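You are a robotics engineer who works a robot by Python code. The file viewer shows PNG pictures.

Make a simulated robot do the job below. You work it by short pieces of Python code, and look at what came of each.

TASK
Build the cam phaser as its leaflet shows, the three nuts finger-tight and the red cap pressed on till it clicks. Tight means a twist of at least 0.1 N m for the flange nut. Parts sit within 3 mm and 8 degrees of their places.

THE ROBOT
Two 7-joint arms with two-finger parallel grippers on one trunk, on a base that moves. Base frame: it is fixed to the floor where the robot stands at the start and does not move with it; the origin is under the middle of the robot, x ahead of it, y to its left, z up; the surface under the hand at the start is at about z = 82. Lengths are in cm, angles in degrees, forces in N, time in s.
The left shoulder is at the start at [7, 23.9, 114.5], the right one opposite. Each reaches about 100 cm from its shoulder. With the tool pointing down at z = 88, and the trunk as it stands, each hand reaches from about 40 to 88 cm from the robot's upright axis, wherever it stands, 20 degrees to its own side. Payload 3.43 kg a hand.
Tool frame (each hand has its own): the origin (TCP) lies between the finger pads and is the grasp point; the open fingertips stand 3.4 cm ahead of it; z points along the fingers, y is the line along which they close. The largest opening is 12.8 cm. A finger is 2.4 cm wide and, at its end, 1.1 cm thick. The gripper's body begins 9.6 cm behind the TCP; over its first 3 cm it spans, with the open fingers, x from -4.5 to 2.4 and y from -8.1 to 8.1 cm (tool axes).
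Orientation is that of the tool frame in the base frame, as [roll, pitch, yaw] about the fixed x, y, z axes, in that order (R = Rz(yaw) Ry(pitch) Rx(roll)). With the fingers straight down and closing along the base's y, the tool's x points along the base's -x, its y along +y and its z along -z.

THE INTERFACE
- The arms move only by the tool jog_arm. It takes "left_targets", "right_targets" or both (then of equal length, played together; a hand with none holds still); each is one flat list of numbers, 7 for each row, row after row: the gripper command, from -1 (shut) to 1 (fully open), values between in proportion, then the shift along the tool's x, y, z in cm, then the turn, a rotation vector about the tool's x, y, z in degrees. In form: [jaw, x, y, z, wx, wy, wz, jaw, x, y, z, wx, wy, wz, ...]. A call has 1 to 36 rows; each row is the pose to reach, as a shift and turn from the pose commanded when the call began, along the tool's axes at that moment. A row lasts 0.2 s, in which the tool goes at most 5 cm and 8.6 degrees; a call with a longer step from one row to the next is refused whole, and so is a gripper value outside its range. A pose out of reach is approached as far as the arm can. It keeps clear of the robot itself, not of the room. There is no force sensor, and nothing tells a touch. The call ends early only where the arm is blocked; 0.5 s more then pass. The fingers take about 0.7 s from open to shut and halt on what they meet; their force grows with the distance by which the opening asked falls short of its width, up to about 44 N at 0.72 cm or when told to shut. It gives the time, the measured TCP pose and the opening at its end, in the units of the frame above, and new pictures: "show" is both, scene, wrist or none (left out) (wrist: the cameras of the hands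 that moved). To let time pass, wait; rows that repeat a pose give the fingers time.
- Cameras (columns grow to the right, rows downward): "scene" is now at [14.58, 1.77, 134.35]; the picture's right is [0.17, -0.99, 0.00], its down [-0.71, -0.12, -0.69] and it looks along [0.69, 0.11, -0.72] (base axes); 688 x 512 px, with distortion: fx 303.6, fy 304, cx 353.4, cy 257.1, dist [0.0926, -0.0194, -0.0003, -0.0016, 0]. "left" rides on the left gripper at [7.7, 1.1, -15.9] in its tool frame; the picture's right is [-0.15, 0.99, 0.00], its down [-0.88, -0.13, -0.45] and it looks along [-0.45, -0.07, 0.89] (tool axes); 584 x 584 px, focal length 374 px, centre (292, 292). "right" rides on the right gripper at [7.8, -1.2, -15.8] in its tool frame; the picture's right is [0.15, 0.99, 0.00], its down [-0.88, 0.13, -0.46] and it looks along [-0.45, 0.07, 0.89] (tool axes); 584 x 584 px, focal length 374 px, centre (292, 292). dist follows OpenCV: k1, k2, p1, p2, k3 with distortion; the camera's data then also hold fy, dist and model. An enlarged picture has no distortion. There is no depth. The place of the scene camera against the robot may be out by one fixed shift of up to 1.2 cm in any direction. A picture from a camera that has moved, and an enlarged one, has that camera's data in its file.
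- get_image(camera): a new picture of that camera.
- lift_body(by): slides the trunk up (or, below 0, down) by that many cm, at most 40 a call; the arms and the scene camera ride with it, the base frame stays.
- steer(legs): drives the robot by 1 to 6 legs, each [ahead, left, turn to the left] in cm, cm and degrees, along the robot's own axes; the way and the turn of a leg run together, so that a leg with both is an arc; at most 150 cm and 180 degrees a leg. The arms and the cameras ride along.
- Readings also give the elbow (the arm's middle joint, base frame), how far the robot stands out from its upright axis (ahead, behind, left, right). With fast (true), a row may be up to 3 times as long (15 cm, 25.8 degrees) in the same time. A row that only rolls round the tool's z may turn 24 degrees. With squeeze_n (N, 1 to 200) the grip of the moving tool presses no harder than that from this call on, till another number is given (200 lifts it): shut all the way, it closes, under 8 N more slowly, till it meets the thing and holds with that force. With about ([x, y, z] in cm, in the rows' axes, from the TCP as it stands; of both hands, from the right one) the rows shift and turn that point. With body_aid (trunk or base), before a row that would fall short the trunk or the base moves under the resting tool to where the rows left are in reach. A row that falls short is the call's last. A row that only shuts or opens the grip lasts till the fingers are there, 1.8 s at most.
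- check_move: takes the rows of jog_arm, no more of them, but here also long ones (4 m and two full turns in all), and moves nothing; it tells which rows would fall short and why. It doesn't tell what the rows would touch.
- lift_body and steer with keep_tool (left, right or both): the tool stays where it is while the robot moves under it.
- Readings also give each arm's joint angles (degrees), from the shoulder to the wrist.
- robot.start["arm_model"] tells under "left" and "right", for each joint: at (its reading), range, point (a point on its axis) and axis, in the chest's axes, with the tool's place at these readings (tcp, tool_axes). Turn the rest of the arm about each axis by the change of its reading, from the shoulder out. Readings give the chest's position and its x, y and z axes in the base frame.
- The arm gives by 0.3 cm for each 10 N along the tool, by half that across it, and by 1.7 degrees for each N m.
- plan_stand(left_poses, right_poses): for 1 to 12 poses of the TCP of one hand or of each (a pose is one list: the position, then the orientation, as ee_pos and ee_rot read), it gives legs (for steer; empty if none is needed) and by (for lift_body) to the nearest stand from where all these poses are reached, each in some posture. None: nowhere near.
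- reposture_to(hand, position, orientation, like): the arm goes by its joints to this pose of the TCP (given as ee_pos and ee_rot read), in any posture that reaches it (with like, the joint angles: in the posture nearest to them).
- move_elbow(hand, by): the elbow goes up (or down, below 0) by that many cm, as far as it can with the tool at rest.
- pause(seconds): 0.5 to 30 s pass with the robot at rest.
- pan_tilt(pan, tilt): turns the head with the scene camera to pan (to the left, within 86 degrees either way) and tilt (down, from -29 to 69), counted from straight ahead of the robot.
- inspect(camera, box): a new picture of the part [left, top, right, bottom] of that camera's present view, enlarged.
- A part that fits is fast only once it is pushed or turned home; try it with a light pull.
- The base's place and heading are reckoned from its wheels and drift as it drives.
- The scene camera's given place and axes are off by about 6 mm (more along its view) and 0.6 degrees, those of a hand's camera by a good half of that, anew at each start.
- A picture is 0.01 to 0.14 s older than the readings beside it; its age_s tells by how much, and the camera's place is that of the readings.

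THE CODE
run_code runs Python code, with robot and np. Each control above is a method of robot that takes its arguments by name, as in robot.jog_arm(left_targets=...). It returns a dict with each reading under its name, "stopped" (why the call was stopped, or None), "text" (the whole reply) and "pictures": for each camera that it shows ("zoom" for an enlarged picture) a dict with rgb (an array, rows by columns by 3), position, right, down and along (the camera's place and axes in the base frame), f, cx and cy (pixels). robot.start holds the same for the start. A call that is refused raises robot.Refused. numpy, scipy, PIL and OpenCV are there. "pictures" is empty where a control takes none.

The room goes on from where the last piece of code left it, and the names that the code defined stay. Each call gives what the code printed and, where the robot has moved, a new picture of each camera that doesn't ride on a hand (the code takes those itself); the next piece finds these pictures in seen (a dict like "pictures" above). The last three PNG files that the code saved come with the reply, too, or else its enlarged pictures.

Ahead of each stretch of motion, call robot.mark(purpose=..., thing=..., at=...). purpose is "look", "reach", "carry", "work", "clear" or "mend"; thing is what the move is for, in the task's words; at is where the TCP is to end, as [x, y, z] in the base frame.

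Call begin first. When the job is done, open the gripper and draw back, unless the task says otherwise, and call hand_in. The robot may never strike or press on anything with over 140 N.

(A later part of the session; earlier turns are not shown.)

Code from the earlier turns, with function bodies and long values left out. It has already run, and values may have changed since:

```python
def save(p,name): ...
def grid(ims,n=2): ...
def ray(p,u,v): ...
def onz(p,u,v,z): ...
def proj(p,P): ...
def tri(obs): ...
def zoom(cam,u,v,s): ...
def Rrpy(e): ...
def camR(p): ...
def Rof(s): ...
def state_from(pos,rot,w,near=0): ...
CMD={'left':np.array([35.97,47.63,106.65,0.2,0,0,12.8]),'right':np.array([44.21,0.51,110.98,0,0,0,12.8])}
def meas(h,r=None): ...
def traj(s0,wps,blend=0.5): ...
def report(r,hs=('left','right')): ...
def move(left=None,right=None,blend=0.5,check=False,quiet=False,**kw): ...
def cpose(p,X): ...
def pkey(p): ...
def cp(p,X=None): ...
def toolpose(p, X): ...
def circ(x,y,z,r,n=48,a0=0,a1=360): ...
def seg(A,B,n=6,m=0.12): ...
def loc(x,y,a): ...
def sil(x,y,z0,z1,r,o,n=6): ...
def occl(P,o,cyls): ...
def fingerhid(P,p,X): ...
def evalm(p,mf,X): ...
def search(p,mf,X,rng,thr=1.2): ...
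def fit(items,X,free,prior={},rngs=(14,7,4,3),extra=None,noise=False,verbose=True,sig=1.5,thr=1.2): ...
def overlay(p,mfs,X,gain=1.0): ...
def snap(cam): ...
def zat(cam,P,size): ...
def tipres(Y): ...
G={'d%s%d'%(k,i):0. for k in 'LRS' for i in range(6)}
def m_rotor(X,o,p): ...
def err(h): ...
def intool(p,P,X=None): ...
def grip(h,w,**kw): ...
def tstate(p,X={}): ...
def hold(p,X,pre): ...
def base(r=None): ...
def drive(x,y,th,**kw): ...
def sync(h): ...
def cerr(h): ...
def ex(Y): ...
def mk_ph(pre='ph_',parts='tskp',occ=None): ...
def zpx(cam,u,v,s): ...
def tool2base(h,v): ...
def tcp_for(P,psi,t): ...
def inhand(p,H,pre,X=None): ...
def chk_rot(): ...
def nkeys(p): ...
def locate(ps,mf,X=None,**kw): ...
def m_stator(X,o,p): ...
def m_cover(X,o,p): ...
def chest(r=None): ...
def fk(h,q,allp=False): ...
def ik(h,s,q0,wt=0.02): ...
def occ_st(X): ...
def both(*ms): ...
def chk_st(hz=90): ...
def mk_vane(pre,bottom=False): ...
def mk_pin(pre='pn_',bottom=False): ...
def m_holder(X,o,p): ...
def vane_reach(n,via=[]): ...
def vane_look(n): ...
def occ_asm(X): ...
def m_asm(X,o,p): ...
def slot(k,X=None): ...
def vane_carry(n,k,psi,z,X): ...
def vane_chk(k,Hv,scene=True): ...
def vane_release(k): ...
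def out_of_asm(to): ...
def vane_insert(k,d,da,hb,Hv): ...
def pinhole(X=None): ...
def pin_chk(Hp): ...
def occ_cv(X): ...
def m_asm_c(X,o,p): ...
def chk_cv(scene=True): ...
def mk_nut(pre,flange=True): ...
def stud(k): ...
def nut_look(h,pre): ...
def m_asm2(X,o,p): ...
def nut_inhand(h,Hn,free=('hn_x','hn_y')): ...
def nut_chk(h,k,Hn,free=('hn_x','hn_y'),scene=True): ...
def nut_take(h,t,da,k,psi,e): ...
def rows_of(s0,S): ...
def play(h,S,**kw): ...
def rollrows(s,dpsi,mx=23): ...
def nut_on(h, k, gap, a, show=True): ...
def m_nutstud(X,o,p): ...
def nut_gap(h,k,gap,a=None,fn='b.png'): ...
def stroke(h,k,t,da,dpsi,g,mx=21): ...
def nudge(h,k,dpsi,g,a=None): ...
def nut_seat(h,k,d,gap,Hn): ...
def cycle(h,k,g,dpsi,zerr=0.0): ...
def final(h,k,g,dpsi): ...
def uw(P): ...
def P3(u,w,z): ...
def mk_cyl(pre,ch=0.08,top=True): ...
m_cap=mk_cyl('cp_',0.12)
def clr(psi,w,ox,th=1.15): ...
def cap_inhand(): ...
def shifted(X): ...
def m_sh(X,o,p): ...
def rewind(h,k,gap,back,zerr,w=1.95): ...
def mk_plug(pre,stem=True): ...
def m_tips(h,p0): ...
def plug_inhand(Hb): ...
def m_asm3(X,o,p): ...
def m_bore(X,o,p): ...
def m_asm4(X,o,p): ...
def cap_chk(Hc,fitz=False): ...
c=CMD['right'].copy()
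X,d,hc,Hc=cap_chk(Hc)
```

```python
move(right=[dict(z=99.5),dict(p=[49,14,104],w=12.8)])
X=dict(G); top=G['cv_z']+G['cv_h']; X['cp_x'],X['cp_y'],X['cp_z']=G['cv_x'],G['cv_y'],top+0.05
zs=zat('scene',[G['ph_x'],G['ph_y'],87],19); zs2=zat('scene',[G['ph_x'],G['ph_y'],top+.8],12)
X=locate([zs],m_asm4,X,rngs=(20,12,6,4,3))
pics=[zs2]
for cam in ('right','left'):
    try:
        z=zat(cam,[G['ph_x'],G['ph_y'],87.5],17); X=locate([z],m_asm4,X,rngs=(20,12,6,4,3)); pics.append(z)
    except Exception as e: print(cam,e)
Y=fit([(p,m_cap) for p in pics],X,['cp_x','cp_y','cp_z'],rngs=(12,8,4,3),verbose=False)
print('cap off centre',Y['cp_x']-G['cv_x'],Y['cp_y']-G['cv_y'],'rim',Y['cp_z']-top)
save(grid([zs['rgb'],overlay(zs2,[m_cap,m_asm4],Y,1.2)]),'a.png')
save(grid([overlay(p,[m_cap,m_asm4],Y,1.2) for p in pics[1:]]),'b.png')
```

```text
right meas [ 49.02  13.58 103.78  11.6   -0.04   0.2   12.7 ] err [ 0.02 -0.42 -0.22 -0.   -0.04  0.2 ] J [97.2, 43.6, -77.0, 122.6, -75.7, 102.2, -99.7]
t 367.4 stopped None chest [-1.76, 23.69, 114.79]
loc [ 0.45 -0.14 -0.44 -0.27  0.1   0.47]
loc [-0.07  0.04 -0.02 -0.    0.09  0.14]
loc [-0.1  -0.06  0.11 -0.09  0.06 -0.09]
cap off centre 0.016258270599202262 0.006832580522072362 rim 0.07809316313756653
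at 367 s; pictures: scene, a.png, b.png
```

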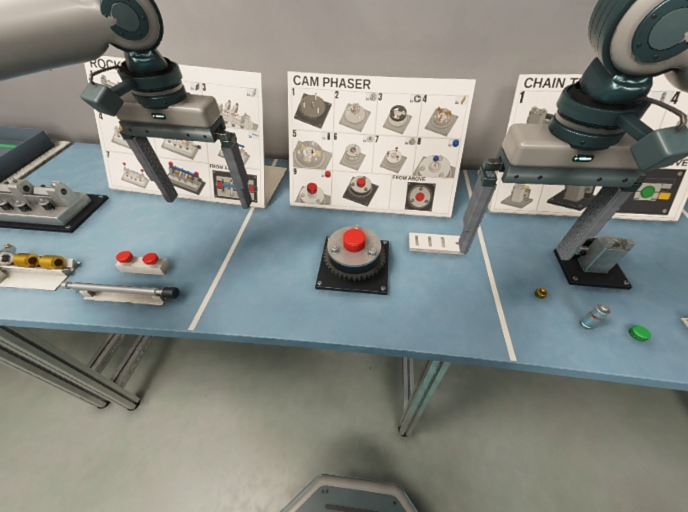

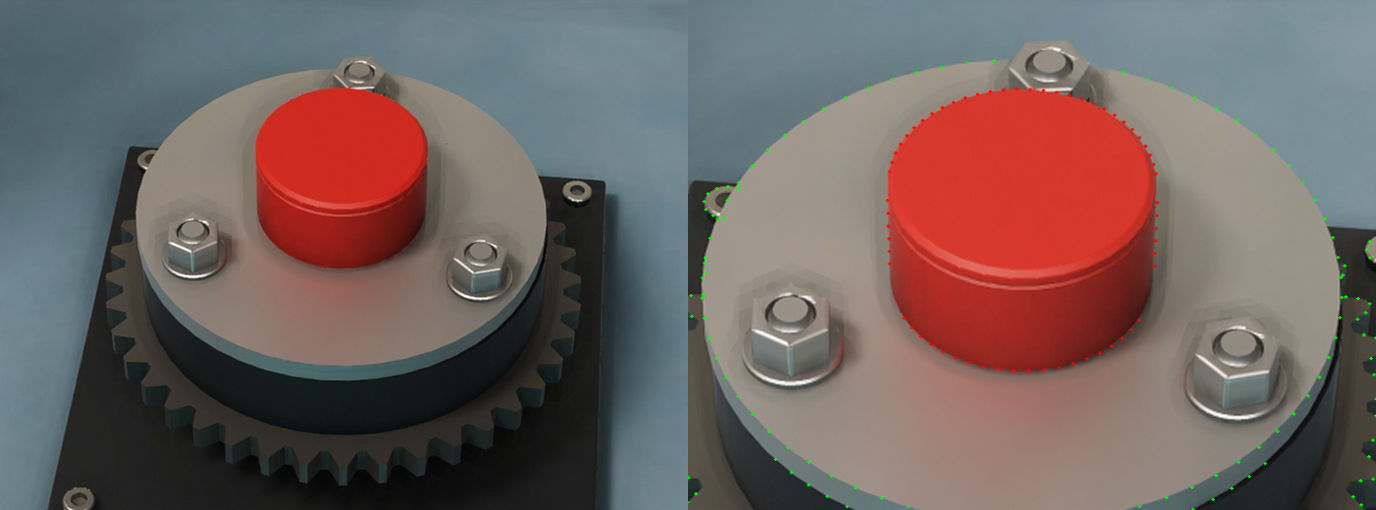

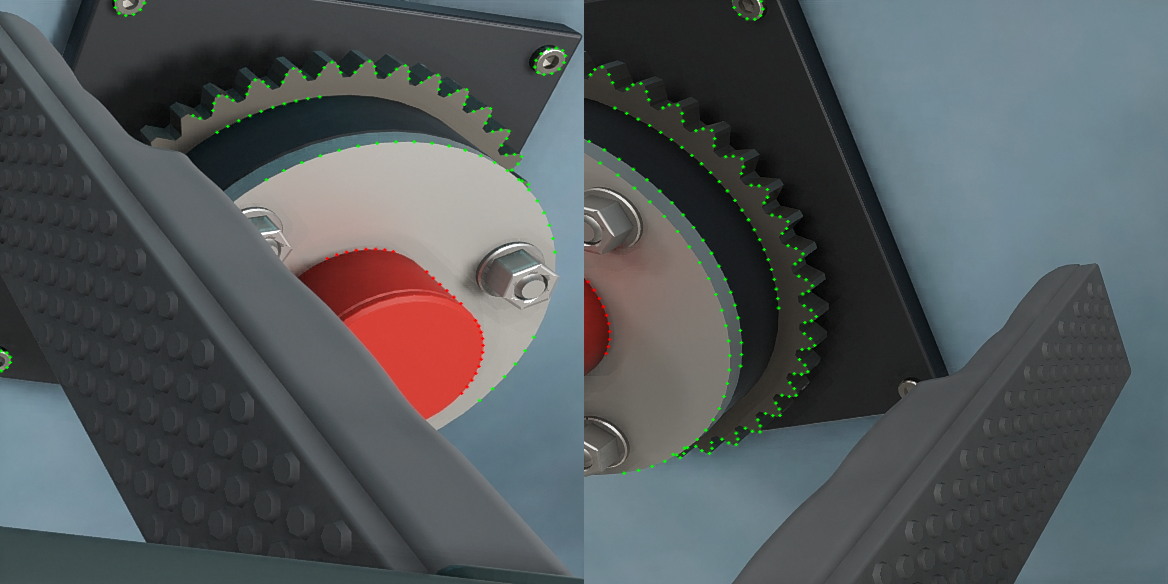

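```python
from PIL import Image
for n,b in (('a',[286,68,390,146]),('b',[380,72,484,150]),('c',[284,130,464,220])):
    p=robot.inspect(camera='scene',box=b)['pictures']['zoom']['rgb']
    im=Image.fromarray(np.asarray(p).astype('uint8')); im=im.resize((int(im.width*1.5),int(im.height*1.5)),Image.LANCZOS); im.save(n+'.png')
```

```text
at 367 s; pictures: a.png, b.png, c.png
```

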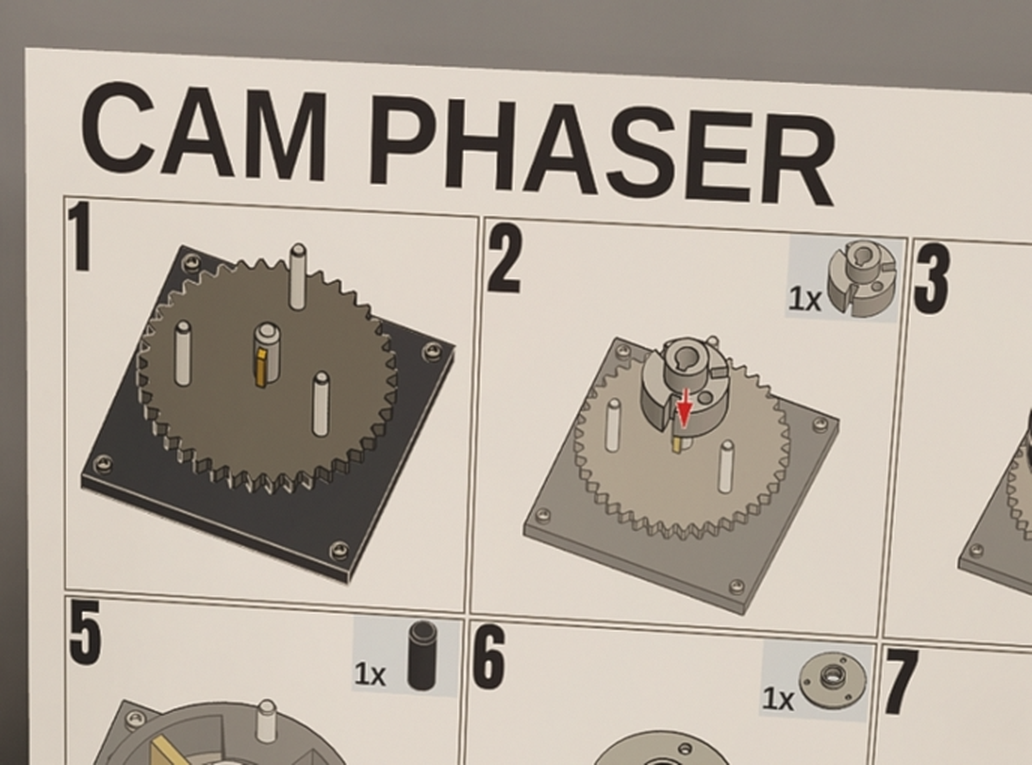

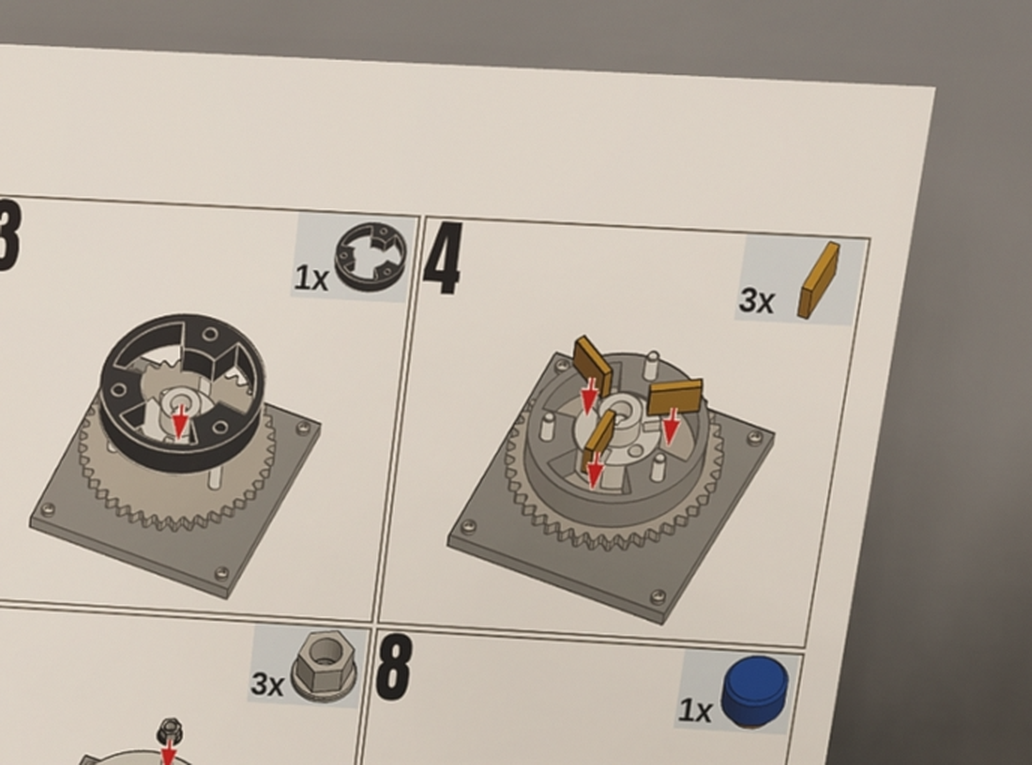

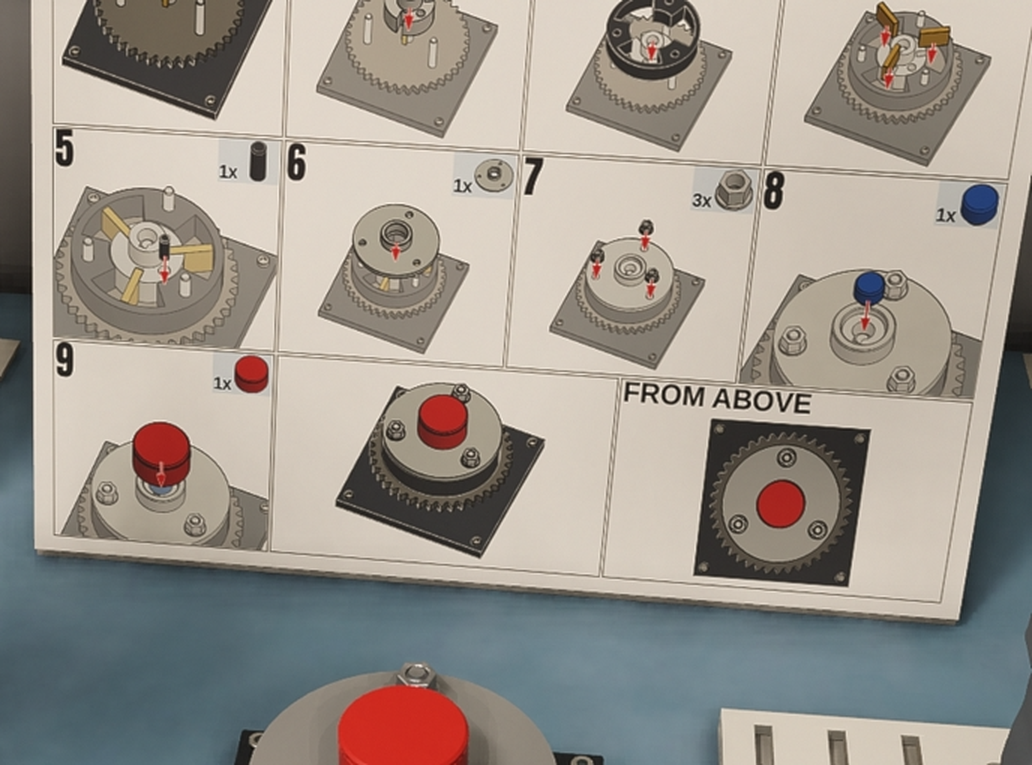

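Request:
hand_in()

```text
Handed in.
```

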